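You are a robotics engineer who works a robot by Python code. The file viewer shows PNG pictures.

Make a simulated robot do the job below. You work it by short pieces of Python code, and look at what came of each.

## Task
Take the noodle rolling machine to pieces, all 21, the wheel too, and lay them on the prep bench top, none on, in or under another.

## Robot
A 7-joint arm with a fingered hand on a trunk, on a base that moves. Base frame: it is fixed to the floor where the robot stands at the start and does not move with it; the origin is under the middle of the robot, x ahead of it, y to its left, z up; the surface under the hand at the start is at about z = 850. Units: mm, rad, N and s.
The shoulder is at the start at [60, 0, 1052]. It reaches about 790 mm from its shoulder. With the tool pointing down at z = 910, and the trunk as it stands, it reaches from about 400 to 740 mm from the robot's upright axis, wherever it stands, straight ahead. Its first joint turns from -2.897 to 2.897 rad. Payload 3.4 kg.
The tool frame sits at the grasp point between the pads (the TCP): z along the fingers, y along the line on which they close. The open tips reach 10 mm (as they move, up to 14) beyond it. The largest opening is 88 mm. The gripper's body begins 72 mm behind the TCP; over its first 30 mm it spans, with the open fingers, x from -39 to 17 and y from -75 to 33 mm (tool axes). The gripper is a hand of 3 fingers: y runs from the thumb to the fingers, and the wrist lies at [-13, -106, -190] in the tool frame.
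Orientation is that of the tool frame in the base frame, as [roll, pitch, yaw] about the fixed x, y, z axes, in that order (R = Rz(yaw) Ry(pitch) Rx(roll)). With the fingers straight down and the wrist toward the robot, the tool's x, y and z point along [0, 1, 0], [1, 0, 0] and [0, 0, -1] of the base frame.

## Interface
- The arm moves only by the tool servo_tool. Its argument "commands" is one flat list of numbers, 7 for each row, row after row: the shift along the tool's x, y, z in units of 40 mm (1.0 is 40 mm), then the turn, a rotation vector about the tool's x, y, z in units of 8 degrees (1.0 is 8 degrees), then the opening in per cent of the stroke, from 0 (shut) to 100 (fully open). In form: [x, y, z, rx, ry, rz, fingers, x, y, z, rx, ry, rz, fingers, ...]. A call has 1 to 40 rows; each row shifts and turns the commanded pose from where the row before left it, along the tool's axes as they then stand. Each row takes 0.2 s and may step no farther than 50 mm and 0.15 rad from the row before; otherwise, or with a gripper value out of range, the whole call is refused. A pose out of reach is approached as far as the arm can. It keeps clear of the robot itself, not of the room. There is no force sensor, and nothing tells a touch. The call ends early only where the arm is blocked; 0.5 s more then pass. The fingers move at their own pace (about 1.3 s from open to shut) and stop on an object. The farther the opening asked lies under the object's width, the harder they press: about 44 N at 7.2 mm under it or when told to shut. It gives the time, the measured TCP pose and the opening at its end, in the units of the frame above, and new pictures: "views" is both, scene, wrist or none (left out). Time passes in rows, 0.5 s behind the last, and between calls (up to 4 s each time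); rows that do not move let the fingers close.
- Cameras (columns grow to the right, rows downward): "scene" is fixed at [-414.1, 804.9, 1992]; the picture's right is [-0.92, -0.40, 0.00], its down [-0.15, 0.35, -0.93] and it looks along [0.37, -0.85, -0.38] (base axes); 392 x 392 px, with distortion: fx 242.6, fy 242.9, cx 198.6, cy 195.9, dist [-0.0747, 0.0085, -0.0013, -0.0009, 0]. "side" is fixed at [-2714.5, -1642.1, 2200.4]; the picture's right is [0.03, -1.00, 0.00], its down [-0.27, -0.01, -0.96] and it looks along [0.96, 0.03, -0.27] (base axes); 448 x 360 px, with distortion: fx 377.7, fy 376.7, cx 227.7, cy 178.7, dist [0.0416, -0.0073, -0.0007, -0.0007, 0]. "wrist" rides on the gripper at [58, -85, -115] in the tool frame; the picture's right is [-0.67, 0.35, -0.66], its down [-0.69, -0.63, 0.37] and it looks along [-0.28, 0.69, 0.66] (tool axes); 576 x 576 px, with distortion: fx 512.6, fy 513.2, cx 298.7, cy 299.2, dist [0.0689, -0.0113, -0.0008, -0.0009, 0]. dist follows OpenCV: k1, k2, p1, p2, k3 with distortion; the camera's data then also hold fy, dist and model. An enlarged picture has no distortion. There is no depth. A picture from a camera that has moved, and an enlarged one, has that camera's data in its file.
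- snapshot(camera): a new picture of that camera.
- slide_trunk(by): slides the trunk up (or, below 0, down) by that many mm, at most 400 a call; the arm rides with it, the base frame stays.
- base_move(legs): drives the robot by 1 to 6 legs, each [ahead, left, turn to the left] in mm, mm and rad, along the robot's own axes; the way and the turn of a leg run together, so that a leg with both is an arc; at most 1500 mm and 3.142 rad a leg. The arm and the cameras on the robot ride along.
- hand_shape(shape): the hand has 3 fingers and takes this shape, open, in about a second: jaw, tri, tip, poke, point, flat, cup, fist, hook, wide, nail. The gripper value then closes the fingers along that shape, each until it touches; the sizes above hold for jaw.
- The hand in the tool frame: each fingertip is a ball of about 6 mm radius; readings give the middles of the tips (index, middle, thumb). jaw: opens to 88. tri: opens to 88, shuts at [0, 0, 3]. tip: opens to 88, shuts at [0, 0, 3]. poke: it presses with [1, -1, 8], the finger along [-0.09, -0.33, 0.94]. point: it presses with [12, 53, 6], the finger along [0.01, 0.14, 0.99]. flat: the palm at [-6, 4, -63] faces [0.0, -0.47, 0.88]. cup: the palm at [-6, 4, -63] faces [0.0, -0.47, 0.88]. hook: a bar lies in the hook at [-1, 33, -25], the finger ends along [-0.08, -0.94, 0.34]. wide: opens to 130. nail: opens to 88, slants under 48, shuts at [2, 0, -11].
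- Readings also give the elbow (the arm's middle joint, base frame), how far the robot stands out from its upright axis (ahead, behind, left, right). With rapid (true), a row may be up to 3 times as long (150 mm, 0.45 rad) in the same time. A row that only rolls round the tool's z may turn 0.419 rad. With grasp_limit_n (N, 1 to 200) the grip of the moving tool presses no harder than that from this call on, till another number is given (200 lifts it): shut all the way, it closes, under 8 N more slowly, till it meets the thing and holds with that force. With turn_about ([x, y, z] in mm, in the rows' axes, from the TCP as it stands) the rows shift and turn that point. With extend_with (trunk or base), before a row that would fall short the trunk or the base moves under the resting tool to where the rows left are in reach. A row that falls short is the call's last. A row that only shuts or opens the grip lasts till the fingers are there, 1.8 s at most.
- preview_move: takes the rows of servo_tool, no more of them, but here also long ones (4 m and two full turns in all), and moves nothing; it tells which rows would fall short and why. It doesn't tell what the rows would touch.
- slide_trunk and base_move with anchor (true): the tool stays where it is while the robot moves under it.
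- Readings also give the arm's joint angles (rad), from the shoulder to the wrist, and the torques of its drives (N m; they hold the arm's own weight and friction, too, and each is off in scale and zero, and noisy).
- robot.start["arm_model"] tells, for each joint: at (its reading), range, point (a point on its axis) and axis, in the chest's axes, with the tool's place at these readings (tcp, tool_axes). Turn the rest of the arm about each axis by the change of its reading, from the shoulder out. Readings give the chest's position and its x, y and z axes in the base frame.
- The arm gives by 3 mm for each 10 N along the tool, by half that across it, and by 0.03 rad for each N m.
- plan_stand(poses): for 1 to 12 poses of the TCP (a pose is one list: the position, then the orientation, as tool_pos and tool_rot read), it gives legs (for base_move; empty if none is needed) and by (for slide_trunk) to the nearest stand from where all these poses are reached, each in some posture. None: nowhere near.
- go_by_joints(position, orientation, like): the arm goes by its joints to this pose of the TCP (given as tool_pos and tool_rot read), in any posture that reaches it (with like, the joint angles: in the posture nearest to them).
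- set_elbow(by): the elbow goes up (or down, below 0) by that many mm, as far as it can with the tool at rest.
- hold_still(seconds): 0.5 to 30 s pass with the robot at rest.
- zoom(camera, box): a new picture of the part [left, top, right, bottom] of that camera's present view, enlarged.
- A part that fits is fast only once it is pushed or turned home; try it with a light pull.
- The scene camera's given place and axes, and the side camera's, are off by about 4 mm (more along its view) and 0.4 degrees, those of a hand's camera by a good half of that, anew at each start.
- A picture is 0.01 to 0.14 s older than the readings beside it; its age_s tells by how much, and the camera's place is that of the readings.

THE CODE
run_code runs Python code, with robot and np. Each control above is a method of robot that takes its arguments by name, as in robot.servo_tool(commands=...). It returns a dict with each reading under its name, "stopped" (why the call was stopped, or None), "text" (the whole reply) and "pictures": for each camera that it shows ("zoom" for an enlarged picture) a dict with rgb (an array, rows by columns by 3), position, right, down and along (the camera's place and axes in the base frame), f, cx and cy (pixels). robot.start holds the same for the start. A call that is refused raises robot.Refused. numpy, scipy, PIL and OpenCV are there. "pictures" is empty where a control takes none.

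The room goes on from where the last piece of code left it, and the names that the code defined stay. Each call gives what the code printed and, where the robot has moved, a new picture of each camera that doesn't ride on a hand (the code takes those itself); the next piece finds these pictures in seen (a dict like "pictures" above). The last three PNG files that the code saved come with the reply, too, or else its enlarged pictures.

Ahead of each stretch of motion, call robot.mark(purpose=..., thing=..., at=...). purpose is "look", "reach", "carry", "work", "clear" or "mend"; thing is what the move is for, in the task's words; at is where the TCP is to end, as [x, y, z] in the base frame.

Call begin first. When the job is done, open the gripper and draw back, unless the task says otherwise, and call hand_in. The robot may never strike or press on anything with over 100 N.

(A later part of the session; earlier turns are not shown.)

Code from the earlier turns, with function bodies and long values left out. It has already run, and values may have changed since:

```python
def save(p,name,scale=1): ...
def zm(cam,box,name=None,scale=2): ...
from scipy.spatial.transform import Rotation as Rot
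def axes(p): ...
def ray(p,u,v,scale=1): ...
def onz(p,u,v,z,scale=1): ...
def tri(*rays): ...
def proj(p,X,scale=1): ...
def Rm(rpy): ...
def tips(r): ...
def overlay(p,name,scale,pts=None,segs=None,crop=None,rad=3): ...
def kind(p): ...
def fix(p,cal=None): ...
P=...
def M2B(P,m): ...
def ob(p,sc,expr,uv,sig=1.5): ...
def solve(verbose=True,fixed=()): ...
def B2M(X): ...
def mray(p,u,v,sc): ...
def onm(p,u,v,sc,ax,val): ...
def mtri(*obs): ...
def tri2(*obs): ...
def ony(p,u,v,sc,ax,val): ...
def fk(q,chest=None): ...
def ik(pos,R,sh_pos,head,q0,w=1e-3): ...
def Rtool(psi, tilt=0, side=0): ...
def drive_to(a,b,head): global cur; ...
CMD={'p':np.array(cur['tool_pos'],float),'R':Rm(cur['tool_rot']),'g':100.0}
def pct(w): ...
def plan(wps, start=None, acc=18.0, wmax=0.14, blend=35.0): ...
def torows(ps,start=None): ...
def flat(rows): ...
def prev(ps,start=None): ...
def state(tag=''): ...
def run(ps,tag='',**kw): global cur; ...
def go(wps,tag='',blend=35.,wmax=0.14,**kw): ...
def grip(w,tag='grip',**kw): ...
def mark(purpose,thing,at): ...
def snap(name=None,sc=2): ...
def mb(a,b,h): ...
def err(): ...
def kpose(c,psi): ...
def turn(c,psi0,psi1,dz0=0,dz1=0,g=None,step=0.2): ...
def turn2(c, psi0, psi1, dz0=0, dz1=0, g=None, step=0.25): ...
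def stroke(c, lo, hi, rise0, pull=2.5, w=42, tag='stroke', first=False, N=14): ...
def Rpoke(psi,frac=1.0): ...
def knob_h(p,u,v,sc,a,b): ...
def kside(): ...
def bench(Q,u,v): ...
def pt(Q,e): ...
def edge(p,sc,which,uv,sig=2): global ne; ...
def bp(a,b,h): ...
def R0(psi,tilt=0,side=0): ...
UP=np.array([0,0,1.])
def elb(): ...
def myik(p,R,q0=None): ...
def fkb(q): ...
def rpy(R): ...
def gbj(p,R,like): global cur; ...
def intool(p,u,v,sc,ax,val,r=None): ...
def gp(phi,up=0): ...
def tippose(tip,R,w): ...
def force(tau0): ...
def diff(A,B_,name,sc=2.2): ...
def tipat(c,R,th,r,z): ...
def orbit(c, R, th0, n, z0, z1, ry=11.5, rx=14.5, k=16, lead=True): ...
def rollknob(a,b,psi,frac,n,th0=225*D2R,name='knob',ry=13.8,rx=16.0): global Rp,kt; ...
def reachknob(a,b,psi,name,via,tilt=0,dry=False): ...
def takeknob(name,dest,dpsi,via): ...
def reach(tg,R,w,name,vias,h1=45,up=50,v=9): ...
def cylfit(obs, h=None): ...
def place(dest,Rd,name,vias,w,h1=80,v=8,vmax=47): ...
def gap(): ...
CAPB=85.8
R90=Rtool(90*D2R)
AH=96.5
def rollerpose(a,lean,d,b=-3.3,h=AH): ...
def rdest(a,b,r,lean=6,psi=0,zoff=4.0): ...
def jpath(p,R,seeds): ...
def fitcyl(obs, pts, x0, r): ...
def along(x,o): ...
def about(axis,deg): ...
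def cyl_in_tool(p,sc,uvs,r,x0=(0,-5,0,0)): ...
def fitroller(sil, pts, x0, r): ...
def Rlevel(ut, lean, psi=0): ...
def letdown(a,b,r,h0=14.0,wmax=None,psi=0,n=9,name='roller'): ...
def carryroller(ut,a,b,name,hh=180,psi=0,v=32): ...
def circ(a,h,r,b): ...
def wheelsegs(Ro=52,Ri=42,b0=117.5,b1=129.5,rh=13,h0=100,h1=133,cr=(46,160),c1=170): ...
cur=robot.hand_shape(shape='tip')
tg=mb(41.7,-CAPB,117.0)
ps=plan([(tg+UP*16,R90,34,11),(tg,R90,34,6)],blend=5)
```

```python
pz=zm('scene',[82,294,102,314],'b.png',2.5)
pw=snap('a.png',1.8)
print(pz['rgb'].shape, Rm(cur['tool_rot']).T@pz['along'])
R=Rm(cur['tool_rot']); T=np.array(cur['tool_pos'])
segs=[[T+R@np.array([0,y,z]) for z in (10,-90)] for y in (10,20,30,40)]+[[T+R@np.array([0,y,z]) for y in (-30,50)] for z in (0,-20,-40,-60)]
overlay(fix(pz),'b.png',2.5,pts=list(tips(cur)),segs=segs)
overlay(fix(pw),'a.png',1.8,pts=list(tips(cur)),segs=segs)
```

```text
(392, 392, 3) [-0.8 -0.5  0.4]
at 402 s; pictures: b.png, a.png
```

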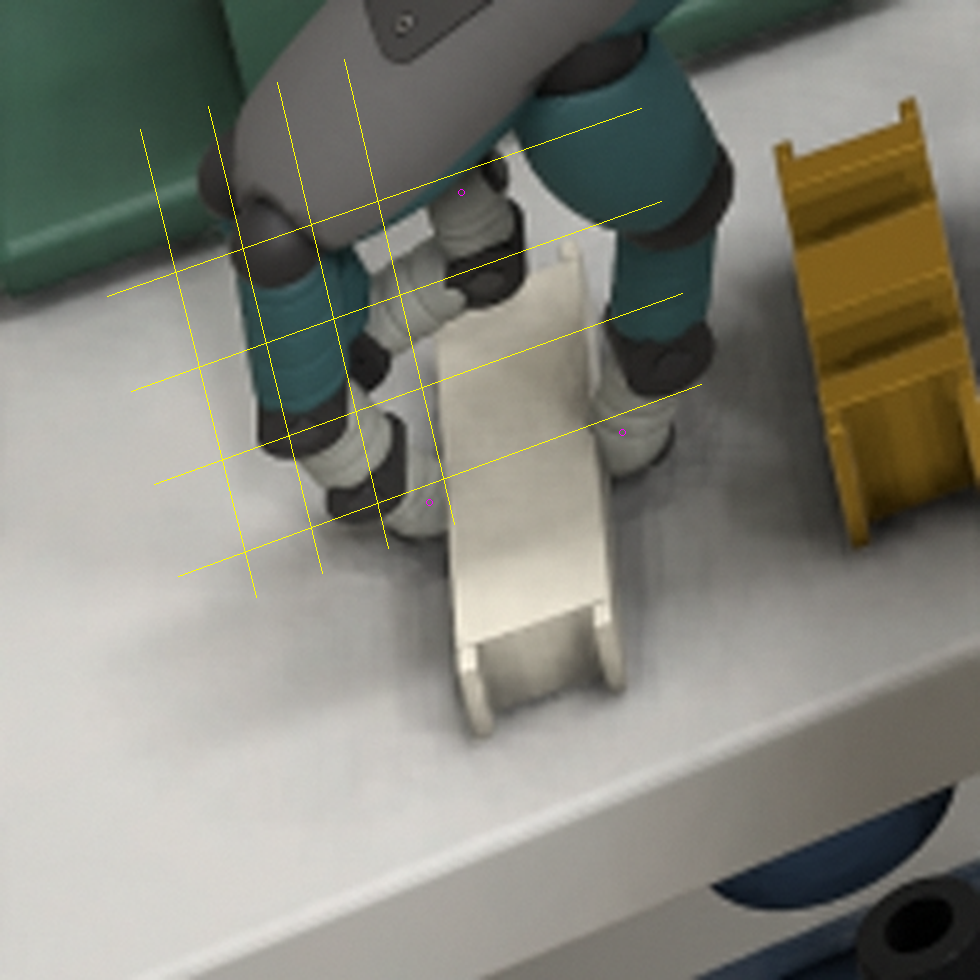

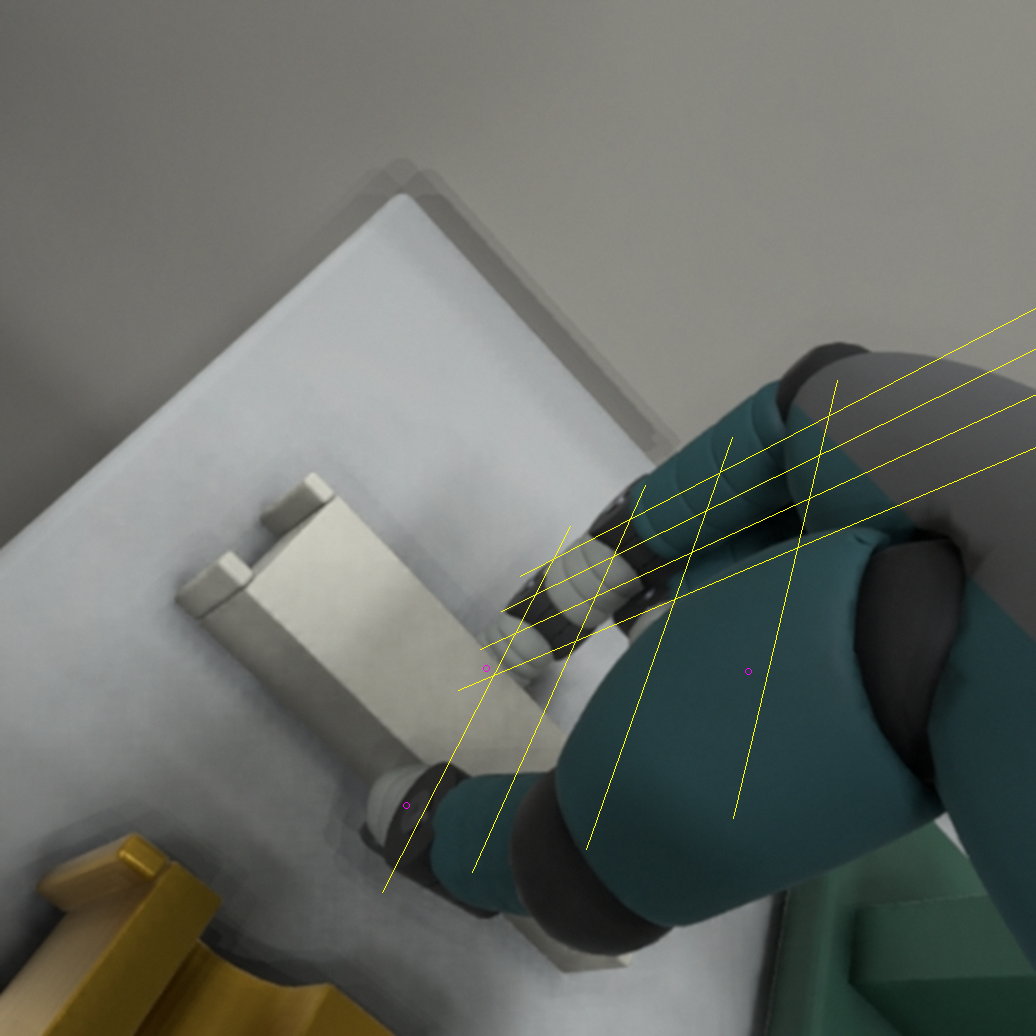

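```python
def tt(u1,v1,u2,v2):
    L=[]
    for p_,u,v,sc in ((pz,u1,v1,2.5),(pw,u2,v2,1.8)):
        o,d=ray(fix(p_),u,v,sc); L.append((R.T@(o-T),R.T@d))
    return tri(*L)
for n,o in dict(tip=(425,505,505,650),dip=(372,478,548,608),pip=(302,425,632,545),mcp=(272,245,835,390),ttip=(632,440,405,805),tip_=(662,358,440,835),tmcp=(675,195,590,860)).items(): print(n,tt(*o))
print(cur['fingertips'])
```

```text
tip (array([ 1.8, 14.1,  0.2]), [1.6, 1.6])
dip (array([ 2.1, 20.3, -8.8]), [1.1, 1.1])
pip (array([  2. ,  28.1, -24.8]), [1.4, 1.4])
mcp (array([ 10.1,  25.5, -68.7]), [0.9, 0.9])
ttip (array([  2.7, -17.6,   2.7]), [0.9, 0.9])
tip_ (array([  2.2, -24.7, -11.1]), [0.6, 0.6])
tmcp (array([  0.6, -31.9, -41.4]), [0.4, 0.4])
[[0.1, 12.8, 3.6], [-6.7, -1.7, -50.3], [2.1, -17.0, 1.9]]
at 402 s; pictures: none, as the robot has not moved
```

```python
IDX=np.array([[0.5,13,3,6],[2,20.5,-8.5,7],[2,28,-25.5,8],[10,25,-69,8.8]]); THB=np.array([[1.5,-17.3,2,6.3],[2,-24.7,-11,8],[0.6,-31,-41,9.5]]); MID=np.array([[-7,-2,-48,6],[-7,6,-30,7],[-7,21,-24,8],[-10,25,-69,8.8]])
def dense(C,n=8): return np.vstack([C[i]+(C[i+1]-C[i])*t for i in range(len(C)-1) for t in np.linspace(0,1,n)])
RzM=Rot.from_euler('z',-P['yaw']).as_matrix()
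def dring(X,a=64,b0=117,b1=129,Ri=44,Ro=54):
    r=np.hypot(X[:,0]-a,X[:,2]-AH); dr=np.maximum(Ri-r,r-Ro); db=np.maximum(b0-X[:,1],X[:,1]-b1)
    return np.hypot(np.maximum(dr,0),np.maximum(db,0))+np.minimum(np.maximum(dr,db),0)
def Rl3(psi,roll,tilt): return about([0,1,0],-roll)@about([1,0,0],tilt)@R0(psi)
def ev(psi,roll,tilt,op=0):
    Rr=RzM@Rl3(psi,roll,tilt); I=dense(IDX); Tb=dense(THB); Md=dense(MID)
    I=I.copy(); I[:,1]+=op*np.interp(I[:,2],[-69,3],[0,1])
    best=None
    for at in np.arange(38,46,0.5):
        for ht in np.arange(112,121,0.25):
            t0=np.array([at,74-4.2,ht])-Rr@THB[0,:3]; X=t0+Tb[:,:3]@Rr.T
            c=min((np.hypot(X[:,0]-a_,X[:,2]-AH)-22.3-Tb[:,3]).min() for a_ in (17.5,64))
            if c>=-0.3:
                if best is None or ht<best[1]: best=(at,ht,t0)
                break
    at,ht,t0=best; XI=t0+I[:,:3]@Rr.T; dy=101.5+op-XI[0,1]; XI[:,1]+=dy*np.interp(I[:,2],[-69,3],[0,1]); XM=t0+Md[:,:3]@Rr.T
    return at,ht,XI[0].round(1),(dring(XI)-I[:,3]).min().round(1),(dring(XM)-Md[:,3]).min().round(1),t0.round(1),(t0+Rr@np.array([-13,-106,-190])).round(0)
for psi in (90,105,115):
  for roll in (15,30,45):
    for tilt in (0,5,10): print(psi,roll,tilt,ev(psi,roll,tilt))
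```

```text
90 15 0 (np.float64(40.5), np.float64(113.0), array([ 41.7, 101.5, 112.3]), np.float64(-6.9), np.float64(0.3), array([ 41.4,  87.1, 115.3]), array([  5., -19., 302.]))
90 15 5 (np.float64(40.5), np.float64(113.0), array([ 41. , 101.5, 114.8]), np.float64(-3.5), np.float64(3.3), array([ 41. ,  86.9, 116.8]), array([  7., -35., 294.]))
90 15 10 (np.float64(40.5), np.float64(113.0), array([ 40.4, 101.5, 117.4]), np.float64(-0.1), np.float64(6.0), array([ 40.7,  86.5, 118.2]), array([ 10., -51., 285.]))
90 30 0 (np.float64(41.0), np.float64(113.0), array([ 42.4, 101.5, 112.6]), np.float64(-6.8), np.float64(0.9), array([ 41.3,  87.1, 115.5]), array([-42., -19., 287.]))
90 30 5 (np.float64(41.0), np.float64(113.0), array([ 41. , 101.5, 114.9]), np.float64(-3.0), np.float64(3.4), array([ 40.5,  86.9, 116.8]), array([-38., -35., 279.]))
90 30 10 (np.float64(41.0), np.float64(113.0), array([ 39.7, 101.5, 117.2]), np.float64(0.3), np.float64(6.6), array([ 39.8,  86.5, 118.1]), array([-33., -51., 271.]))
90 45 0 (np.float64(41.5), np.float64(114.25), array([ 42.9, 101.5, 114.2]), np.float64(-5.8), np.float64(0.9), array([ 41.1,  87.1, 116.7]), array([-84., -19., 260.]))
90 45 5 (np.float64(41.5), np.float64(114.5), array([ 41. , 101.5, 116.4]), np.float64(-2.4), np.float64(4.0), array([ 40.1,  86.9, 118. ]), array([-78., -35., 255.]))
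90 45 10 (np.float64(41.5), np.float64(114.5), array([ 39.2, 101.5, 118.2]), np.float64(0.7), np.float64(7.7), array([ 39. ,  86.5, 119.1]), array([-71., -51., 248.]))
105 15 0 (np.float64(40.5), np.float64(113.0), array([ 34.1, 101.5, 110.3]), np.float64(-4.0), np.float64(0.0), array([ 37.1,  86.9, 114.1]), array([ 27., -12., 308.]))
105 15 5 (np.float64(40.5), np.float64(113.0), array([ 33.4, 101.5, 112.7]), np.float64(-0.8), np.float64(2.5), array([ 36.7,  86.7, 115.6]), array([ 29., -29., 300.]))
105 15 10 (np.float64(40.5), np.float64(113.0), array([ 32.8, 101.5, 115.2]), np.float64(2.1), np.float64(5.7), array([ 36.3,  86.3, 117. ]), array([ 31., -44., 291.]))
105 30 0 (np.float64(40.5), np.float64(113.0), array([ 35. , 101.5, 108.7]), np.float64(-3.8), np.float64(0.0), array([ 36.9,  86.9, 113.2]), array([-23., -12., 298.]))
105 30 5 (np.float64(40.5), np.float64(113.0), array([ 33.8, 101.5, 110.9]), np.float64(-0.6), np.float64(2.9), array([ 36.1,  86.7, 114.5]), array([-20., -29., 291.]))
105 30 10 (np.float64(40.5), np.float64(113.0), array([ 32.5, 101.5, 113.1]), np.float64(2.3), np.float64(6.4), array([ 35.4,  86.3, 115.8]), array([-15., -44., 283.]))
105 45 0 (np.float64(41.0), np.float64(113.25), array([ 36.8, 101.5, 107.7]), np.float64(-4.2), np.float64(0.0), array([ 37.4,  86.9, 112.5]), array([-69., -12., 275.]))
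105 45 5 (np.float64(41.0), np.float64(113.25), array([ 35. , 101.5, 109.5]), np.float64(-0.9), np.float64(3.1), array([ 36.4,  86.7, 113.6]), array([-63., -29., 270.]))
105 45 10 (np.float64(41.0), np.float64(113.25), array([ 33.2, 101.5, 111.3]), np.float64(2.1), np.float64(6.8), array([ 35.4,  86.3, 114.6]), array([-57., -44., 263.]))
115 15 0 (np.float64(40.5), np.float64(113.0), array([ 29.3, 101.5, 109. ]), np.float64(-0.7), np.float64(1.0), array([ 34.2,  86.1, 113.4]), array([ 40.,  -4., 312.]))
115 15 5 (np.float64(40.5), np.float64(113.0), array([ 28.6, 101.5, 111.3]), np.float64(1.9), np.float64(4.0), array([ 33.9,  85.9, 114.8]), array([ 42., -21., 305.]))
115 15 10 (np.float64(40.5), np.float64(113.0), array([ 28. , 101.5, 113.6]), np.float64(4.2), np.float64(7.5), array([ 33.5,  85.5, 116.1]), array([ 44., -37., 296.]))
115 30 0 (np.float64(40.5), np.float64(113.0), array([ 30.7, 101.5, 106.2]), np.float64(-0.9), np.float64(1.1), array([ 34.3,  86.1, 111.8]), array([-12.,  -4., 305.]))
115 30 5 (np.float64(40.5), np.float64(113.0), array([ 29.5, 101.5, 108.3]), np.float64(1.8), np.float64(4.4), array([ 33.6,  85.9, 113. ]), array([ -8., -21., 298.]))
115 30 10 (np.float64(40.5), np.float64(113.0), array([ 28.3, 101.5, 110.4]), np.float64(4.1), np.float64(8.0), array([ 32.9,  85.5, 114.2]), array([ -4., -37., 291.]))
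115 45 0 (np.float64(41.0), np.float64(113.0), array([ 33.3, 101.5, 103.9]), np.float64(-1.7), np.float64(1.0), array([ 35.4,  86.1, 110.2]), array([-59.,  -4., 285.]))
115 45 5 (np.float64(41.0), np.float64(113.0), array([ 31.6, 101.5, 105.6]), np.float64(1.2), np.float64(4.2), array([ 34.4,  85.9, 111.2]), array([-54., -21., 279.]))
115 45 10 (np.float64(41.0), np.float64(113.0), array([ 29.9, 101.5, 107.3]), np.float64(3.7), np.float64(7.9), array([ 33.4,  85.5, 112.2]), array([-48., -37., 273.]))
at 402 s; pictures: none, as the robot has not moved
```

```python
print(ev(100,30,13),ev(100,30,13,4))
RC=Rl3(100,30,13); t0=ev(100,30,13)[5]
tgC=mb(t0[0]+0.5,86.0,t0[2]-0.3)
print(B2M(tgC+RC@np.array([0.5,19.5,4])),B2M(tgC+RC@np.array([0,-21.5,2])))
mark('clear','back-right bearing cap',CMD['p']+UP*50); grip(31,'open')
hov=tgC+mb(-14,0,42)-mb(0,0,0)
ps=plan([(CMD['p']+UP*55,None,None,40),(mb(-185,55,160),None,None,47),(mb(-110,55,200),Rl3(95,12,6),None,47),(mb(0,80,185),RC,None,47),(hov,RC,30,30)],blend=45)
t=prev(ps); print(len(ps),t); assert t.startswith('every')
mark('reach','back-left bearing cap',tgC); run(ps,'hover'); print(cur['fingertips'],B2M(tips(cur)),elb())
p=snap()
segs=[[mb(2.5,97.5,120),mb(82.5,97.5,120),mb(82.5,74,120),mb(2.5,74,120),mb(2.5,97.5,120)],[mb(41,0,96.5),mb(41,73,96.5)],circ(17.5,AH,22.3,73),circ(64,AH,22.3,73)]+wheelsegs(54,44,117,129)
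overlay(fix(p),'a.png',1.8,pts=list(tips(cur)),segs=segs)
p1=zm('scene',[66,248,102,284],'b.png',2.2)
```

```text
(np.float64(40.5), np.float64(113.0), array([ 33.9, 101.5, 115.9]), np.float64(3.0), np.float64(8.5), array([ 36.3,  86.2, 117.3]), array([-18., -56., 273.])) (np.float64(40.5), np.float64(113.0), array([ 32.9, 105.5, 116.3]), np.float64(0.3), np.float64(8.5), array([ 36.3,  86.2, 117.3]), array([-18., -56., 273.]))
[ 33.2 105.5 115.4] [ 43.4  65.8 113.1]
open t 402.9 M [-205.7   62.3    8.5] err [-0.7  0.3  0.2] rot mrad [ 4.6 -1.  -0.3] w 32.1 stop None q [0.58, 1.07, 1.11, 2.08, -0.84, 0.36, -0.63] tau [-0.06, -7.79, 4.81, -1.94, 0.1, -0.39, 0.05]
12 every row is in reach
fingertips at the last pose, as now bent (base frame): [[802.0, -17.0, 1014.0], [775.0, -38.0, 1052.0], [784.0, -58.0, 1009.0]]
hover t 405.8 M [ 22.9  85.8 159.5] err [ 0.1 -0.2  0.5] rot mrad [ 0.4  1.3 -0.2] w 31.0 stop None q [0.47, 1.35, 1.5, 1.3, -0.84, 0.75, -1.37] tau [-0.52, -10.91, 5.66, -1.79, 0.15, -0.53, 0.04]
[[-0.3, 20.5, 2.9], [-7.3, -2.9, -40.2], [-0.7, -22.6, 2.8]] [[ 19.2 106.2 159.3]
 [ 10.2  75.2 196.9]
 [ 30.7  64.9 155.1]] [-262.1 -269.   310.4]
at 406 s; pictures: scene, side, a.png, b.png
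```

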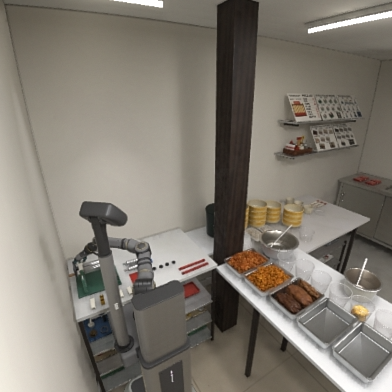

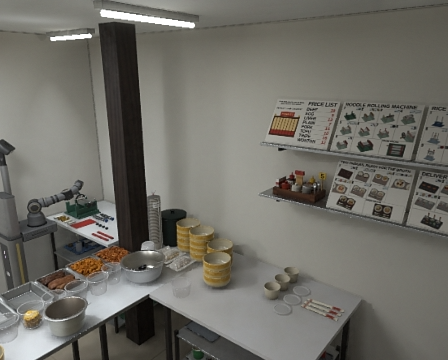

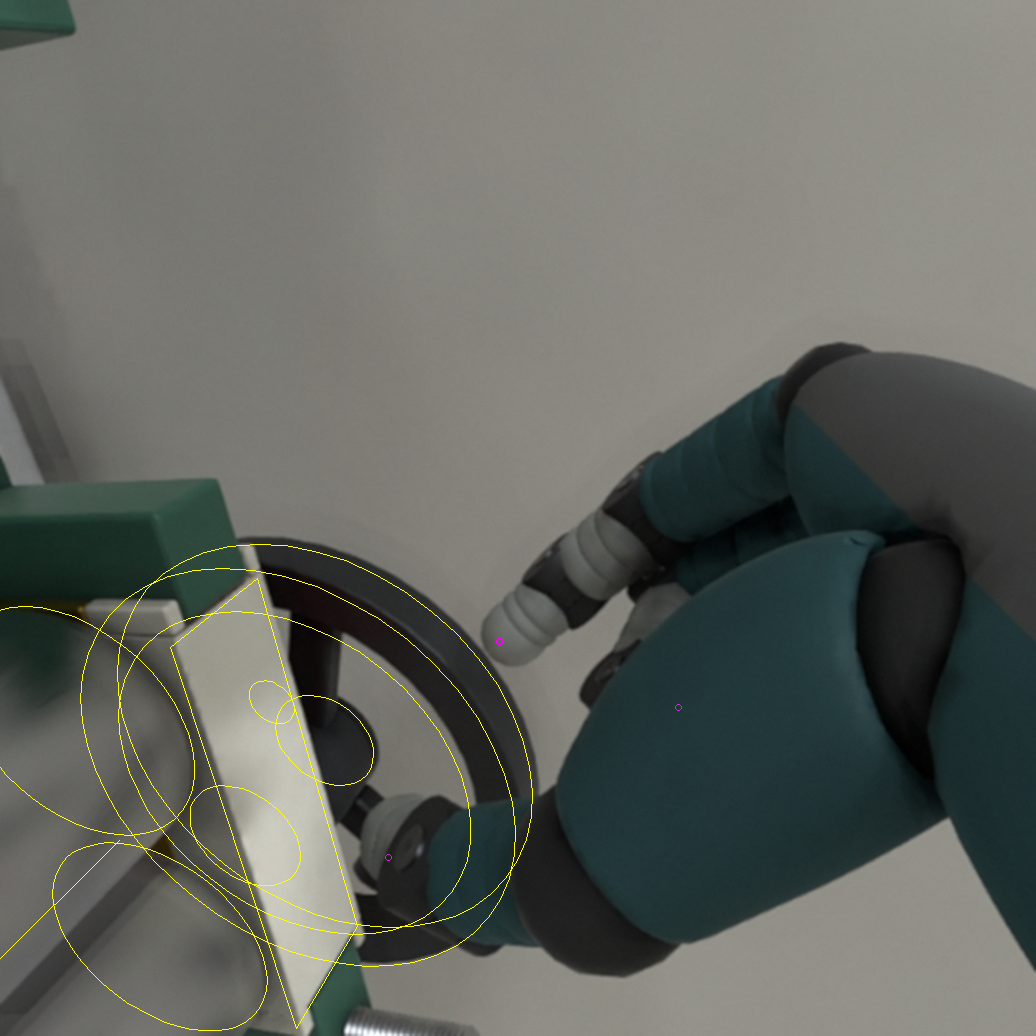

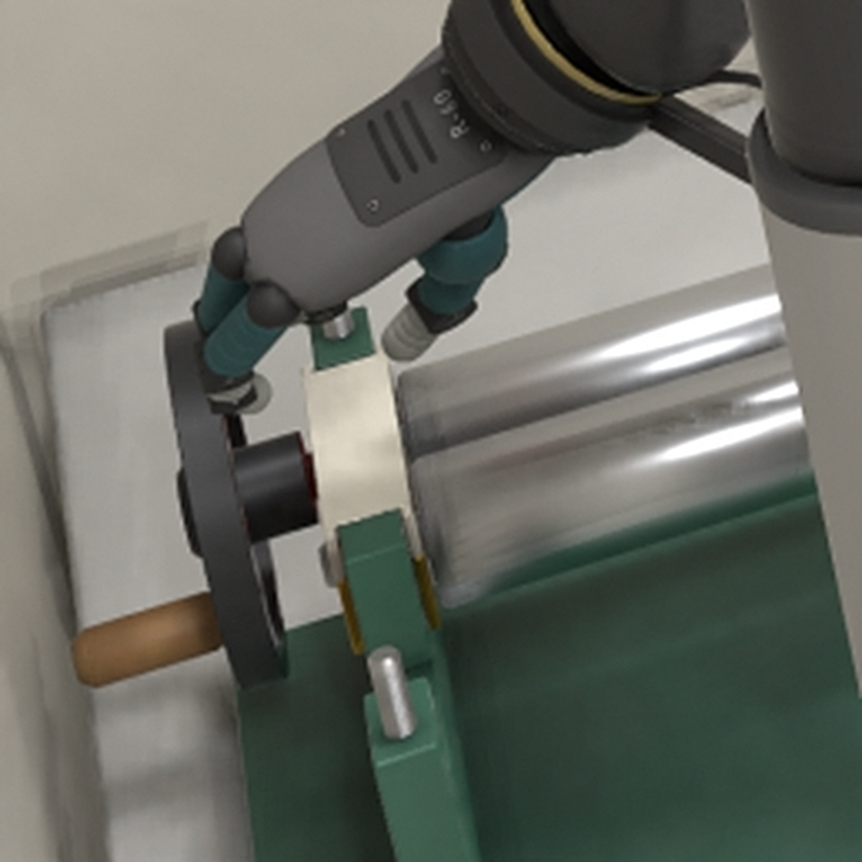

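```python
def dm(a,b,h): return mb(a,b,h)-mb(0,0,0)
tgC=mb(36.2,86.0,117.2)
go([(tgC+dm(-4.5,0,14),RC,30,14),(tgC,RC,30,6)],'down',blend=5); print(cur['fingertips'],B2M(tips(cur)))
grip(0,'pinch',grasp_limit_n=15); print(cur['fingertips'],B2M(tips(cur)))
p=snap('a.png',1.6)
p1=zm('scene',[68,252,96,280],'b.png',2.2)
```

```text
down t 407.4 M [ 36.6  85.4 121.1] err [ 0.4 -0.6  3.9] rot mrad [ 1.6 -0.5  0.3] w 30.4 stop None q [0.43, 1.44, 1.46, 1.23, -0.85, 0.73, -1.45] tau [-1.26, -10.04, 4.34, -1.32, -0.01, -0.53, 0.03]
[[0.0, 20.2, 3.6], [-7.3, -2.9, -40.2], [0.4, -20.6, 2.0]] [[ 33.1 105.6 120.2]
 [ 23.8  74.8 158.5]
 [ 42.6  66.  117. ]]
pinch t 408.8 M [ 35.6  85.7 119.1] err [-0.6 -0.3  1.9] rot mrad [-1.7 -1.2 -2.8] w 19.0 stop None q [0.43, 1.44, 1.45, 1.23, -0.85, 0.72, -1.45] tau [-0.63, -10.75, 4.93, -1.11, 0.14, -0.36, 0.05]
[[0.4, 12.9, 2.9], [-6.6, -1.9, -45.4], [0.5, -16.2, 2.6]] [[ 33.4  98.6 117.7]
 [ 19.4  74.9 160.6]
 [ 40.7  70.6 114.9]]
at 409 s; pictures: scene, side, a.png, b.png
```

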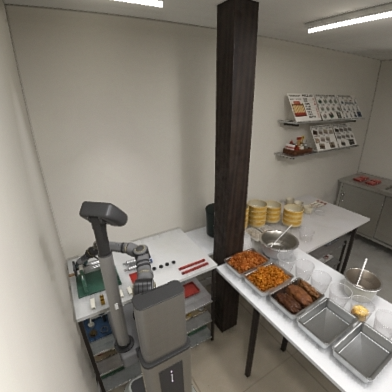

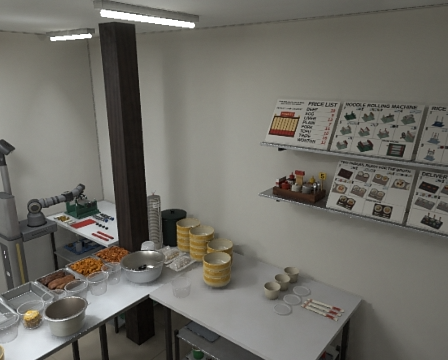

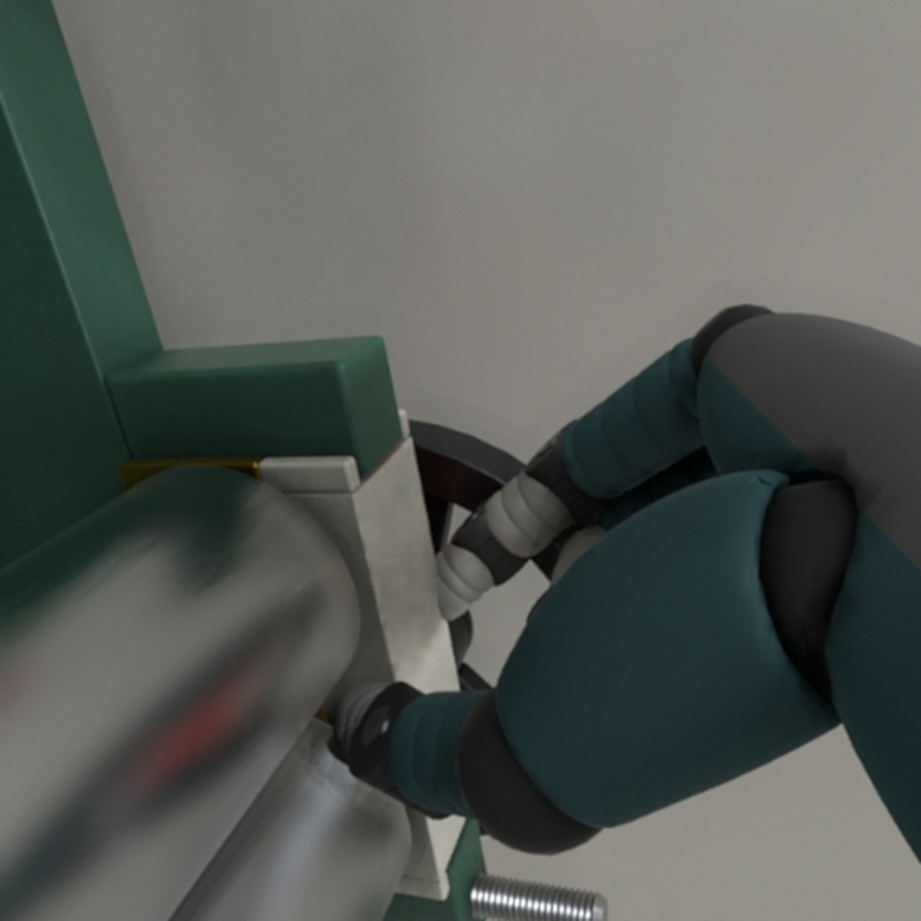

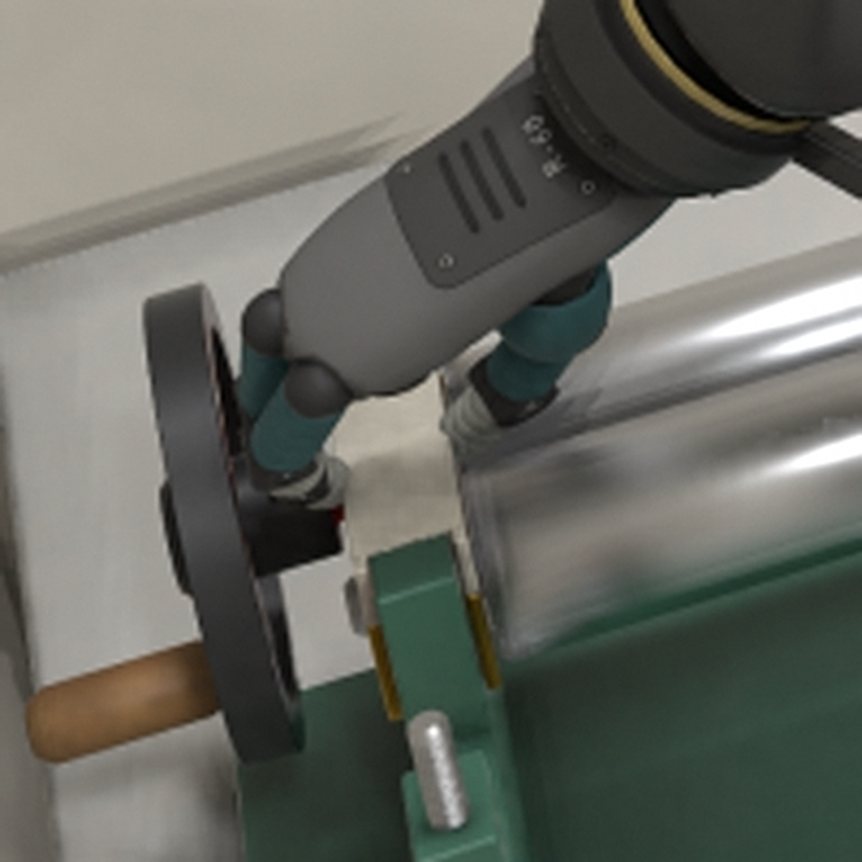

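```python
mark('carry','back-left bearing cap',bp(-205,118,14))
go([(CMD['p']+UP*28,None,None,7)],'lift'); print(cur['fingertips'],B2M(tips(cur)))
p=snap('a.png',1.6)
p1=zm('scene',[68,250,96,278],'b.png',2.2)
p2=zm('side',[66,184,92,206],'c.png',2)
```

```text
lift t 410.3 M [ 35.4  86.  144.9] err [-0.8 -0.  -0.3] rot mrad [ 0.4  1.3 -1.2] w 18.7 stop None q [0.43, 1.39, 1.48, 1.22, -0.83, 0.76, -1.43] tau [-0.22, -12.34, 6.15, -1.72, 0.34, -0.41, 0.08]
[[-0.6, 14.0, 2.6], [-7.5, -2.5, -48.6], [-0.1, -18.6, 2.0]] [[ 33.5 100.1 144.5]
 [ 18.7  73.9 189.6]
 [ 41.3  68.6 141.3]]
at 410 s; pictures: scene, side, a.png, b.png, c.png
```

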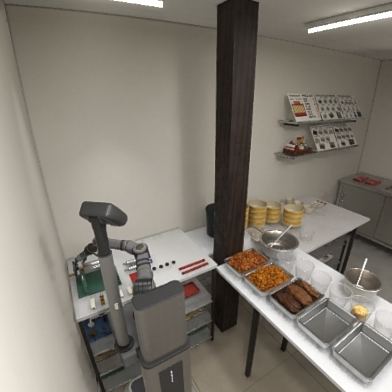

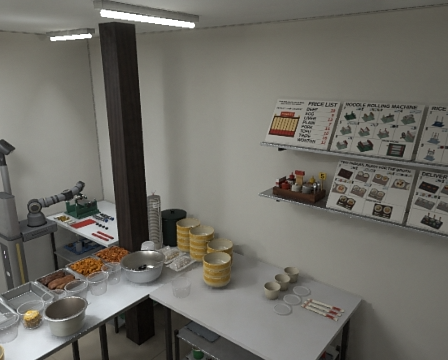

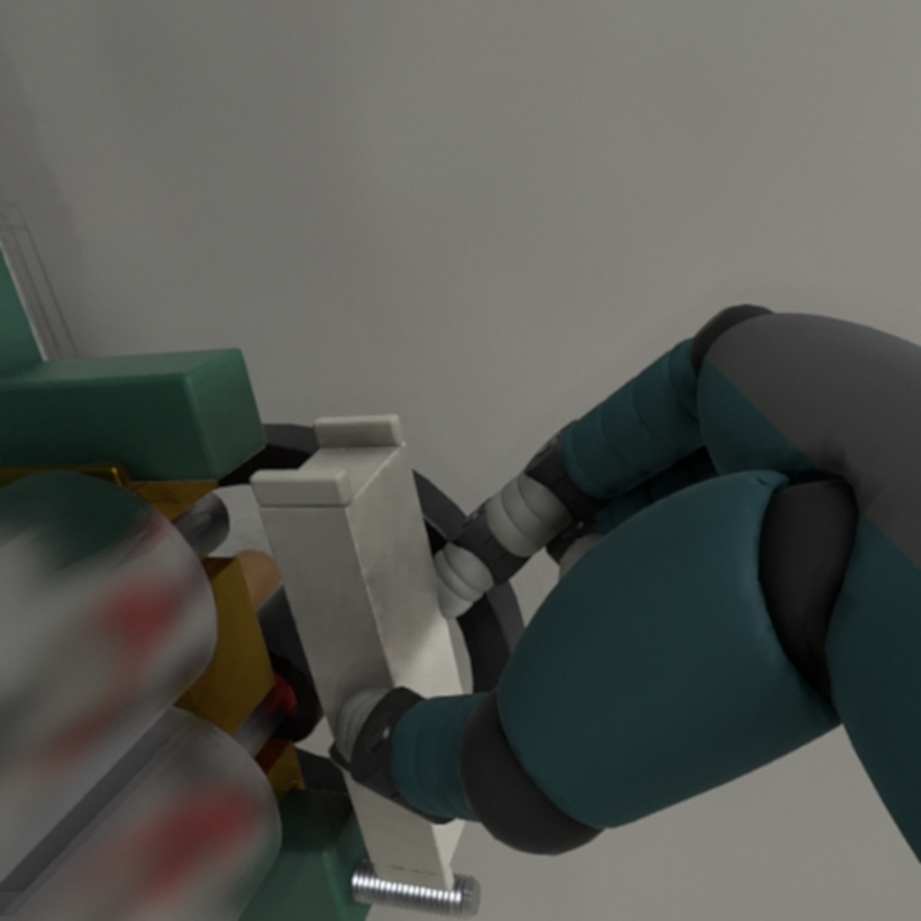

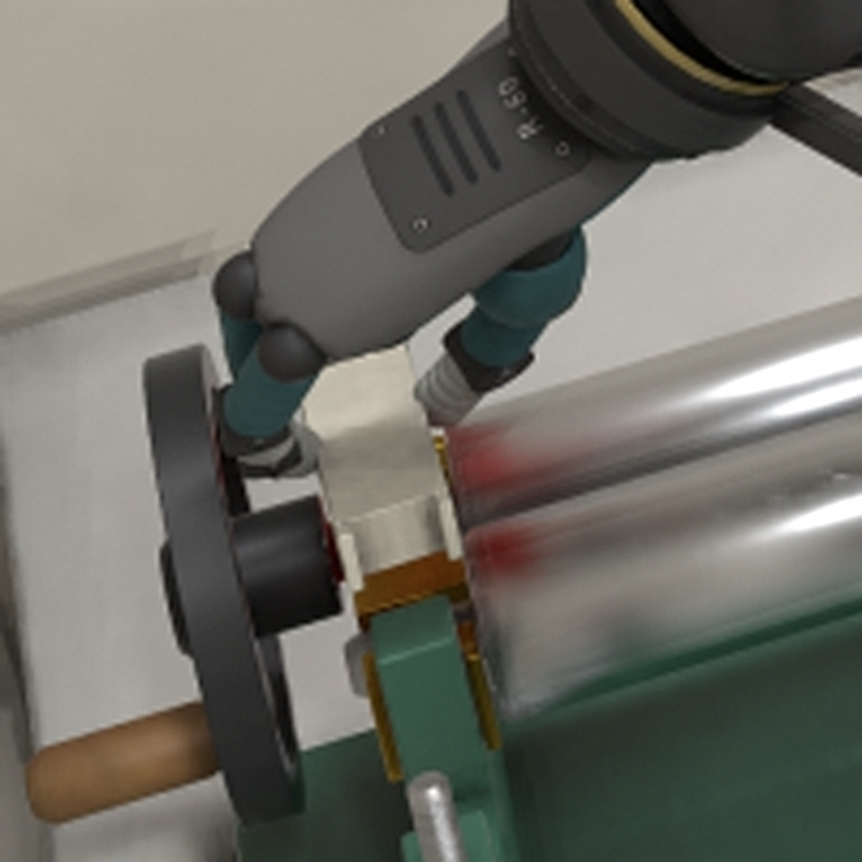

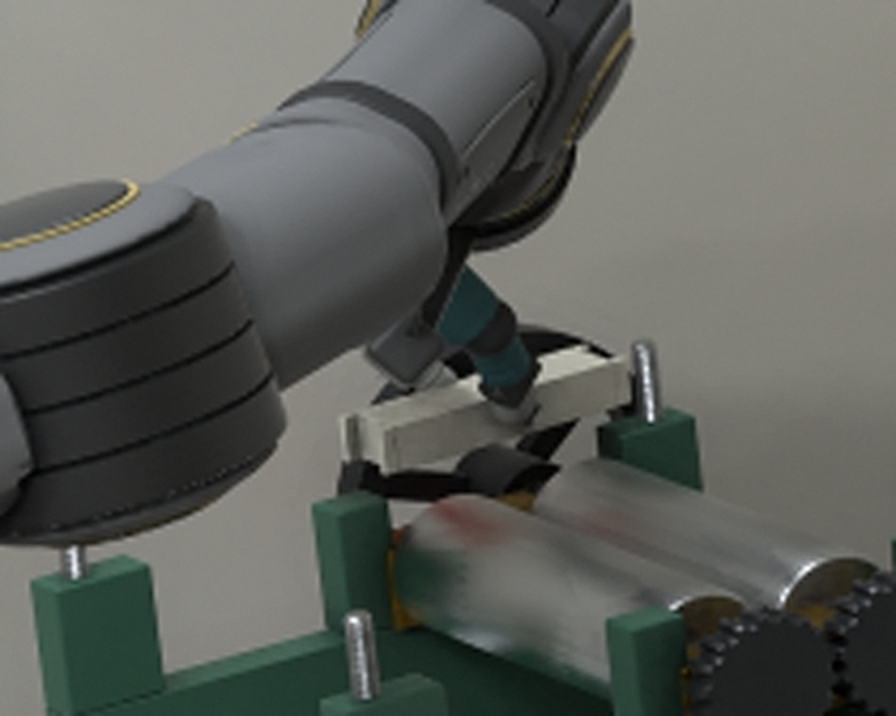

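```python
for uv in [(352,507),(405,450),(452,882)]: print(uv,onm(p,uv[0],uv[1],1.6,2,146))
dest=bp(-206,120,14)
Rd=about([0,0,1],0)@RC
for nm,v in dict(cam=[58,-85,-115],wrist=[-13,-106,-190]).items(): print(nm,B2M(dest+Rd@np.array(v,float)),B2M(CMD['p']+Rd@np.array(v,float)))
ps=plan([(mb(15,86,178),None,None,25),(mb(-60,95,190),None,None,47),(mb(-175,115,185),Rd,None,47),(dest+UP*70,Rd,None,47),(dest+UP*14,Rd,None,28),(dest,Rd,None,8)],blend=50)
print(len(ps),prev(ps))
q,e=myik(dest,Rd,cur['joint angles']); pp,RR,J=fkb(q); print(q.round(2).tolist(),e,B2M(J[3]))
```

```text
(352, 507) [  3.9  74.6 146. ]
(405, 450) [  3.5  96.2 146. ]
(452, 882) [ 87.5  80.6 146. ]
cam [-288.2    2.8   67.6] [-46.  -31.2 202.8]
wrist [-260.   -22.3  166. ] [-17.8 -56.3 301.2]
14 every row is in reach
fingertips at the last pose, as now bent (base frame): [[639.0, 142.0, 864.0], [611.0, 131.0, 910.0], [626.0, 113.0, 861.0]]
[0.11, 0.75, 0.68, 2.25, -0.68, -0.42, -0.96] 0.007617175177393788 [-306.7 -184.5  428.6]
at 410 s; pictures: scene, side
```

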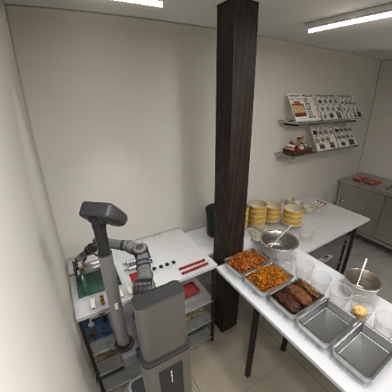

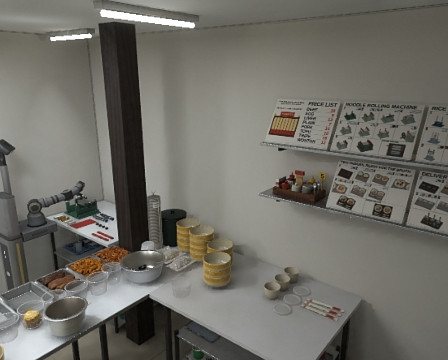

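```python
run(ps,'place'); print(cur['fingertips'],B2M(tips(cur)),elb())
p=snap('a.png',1.4)
p1=zm('scene',[72,276,116,320],'b.png',2)
```

```text
place t 413.5 M [-205.5  120.3   11.5] err [0.5 0.3 1.5] rot mrad [ 0.8 -0.7 -0.2] w 20.4 stop None q [0.1, 0.75, 0.67, 2.24, -0.7, -0.42, -0.95] tau [-0.36, -7.38, 2.03, -2.27, 0.06, -0.43, 0.03]
[[-0.6, 14.0, 2.6], [-7.5, -2.5, -48.6], [-0.2, -17.0, 2.2]] [[-207.3  134.4   11.1]
 [-222.3  108.2   56.1]
 [-199.8  104.5    7.9]] [-306.5 -182.5  432. ]
at 414 s; pictures: scene, side, a.png, b.png
```

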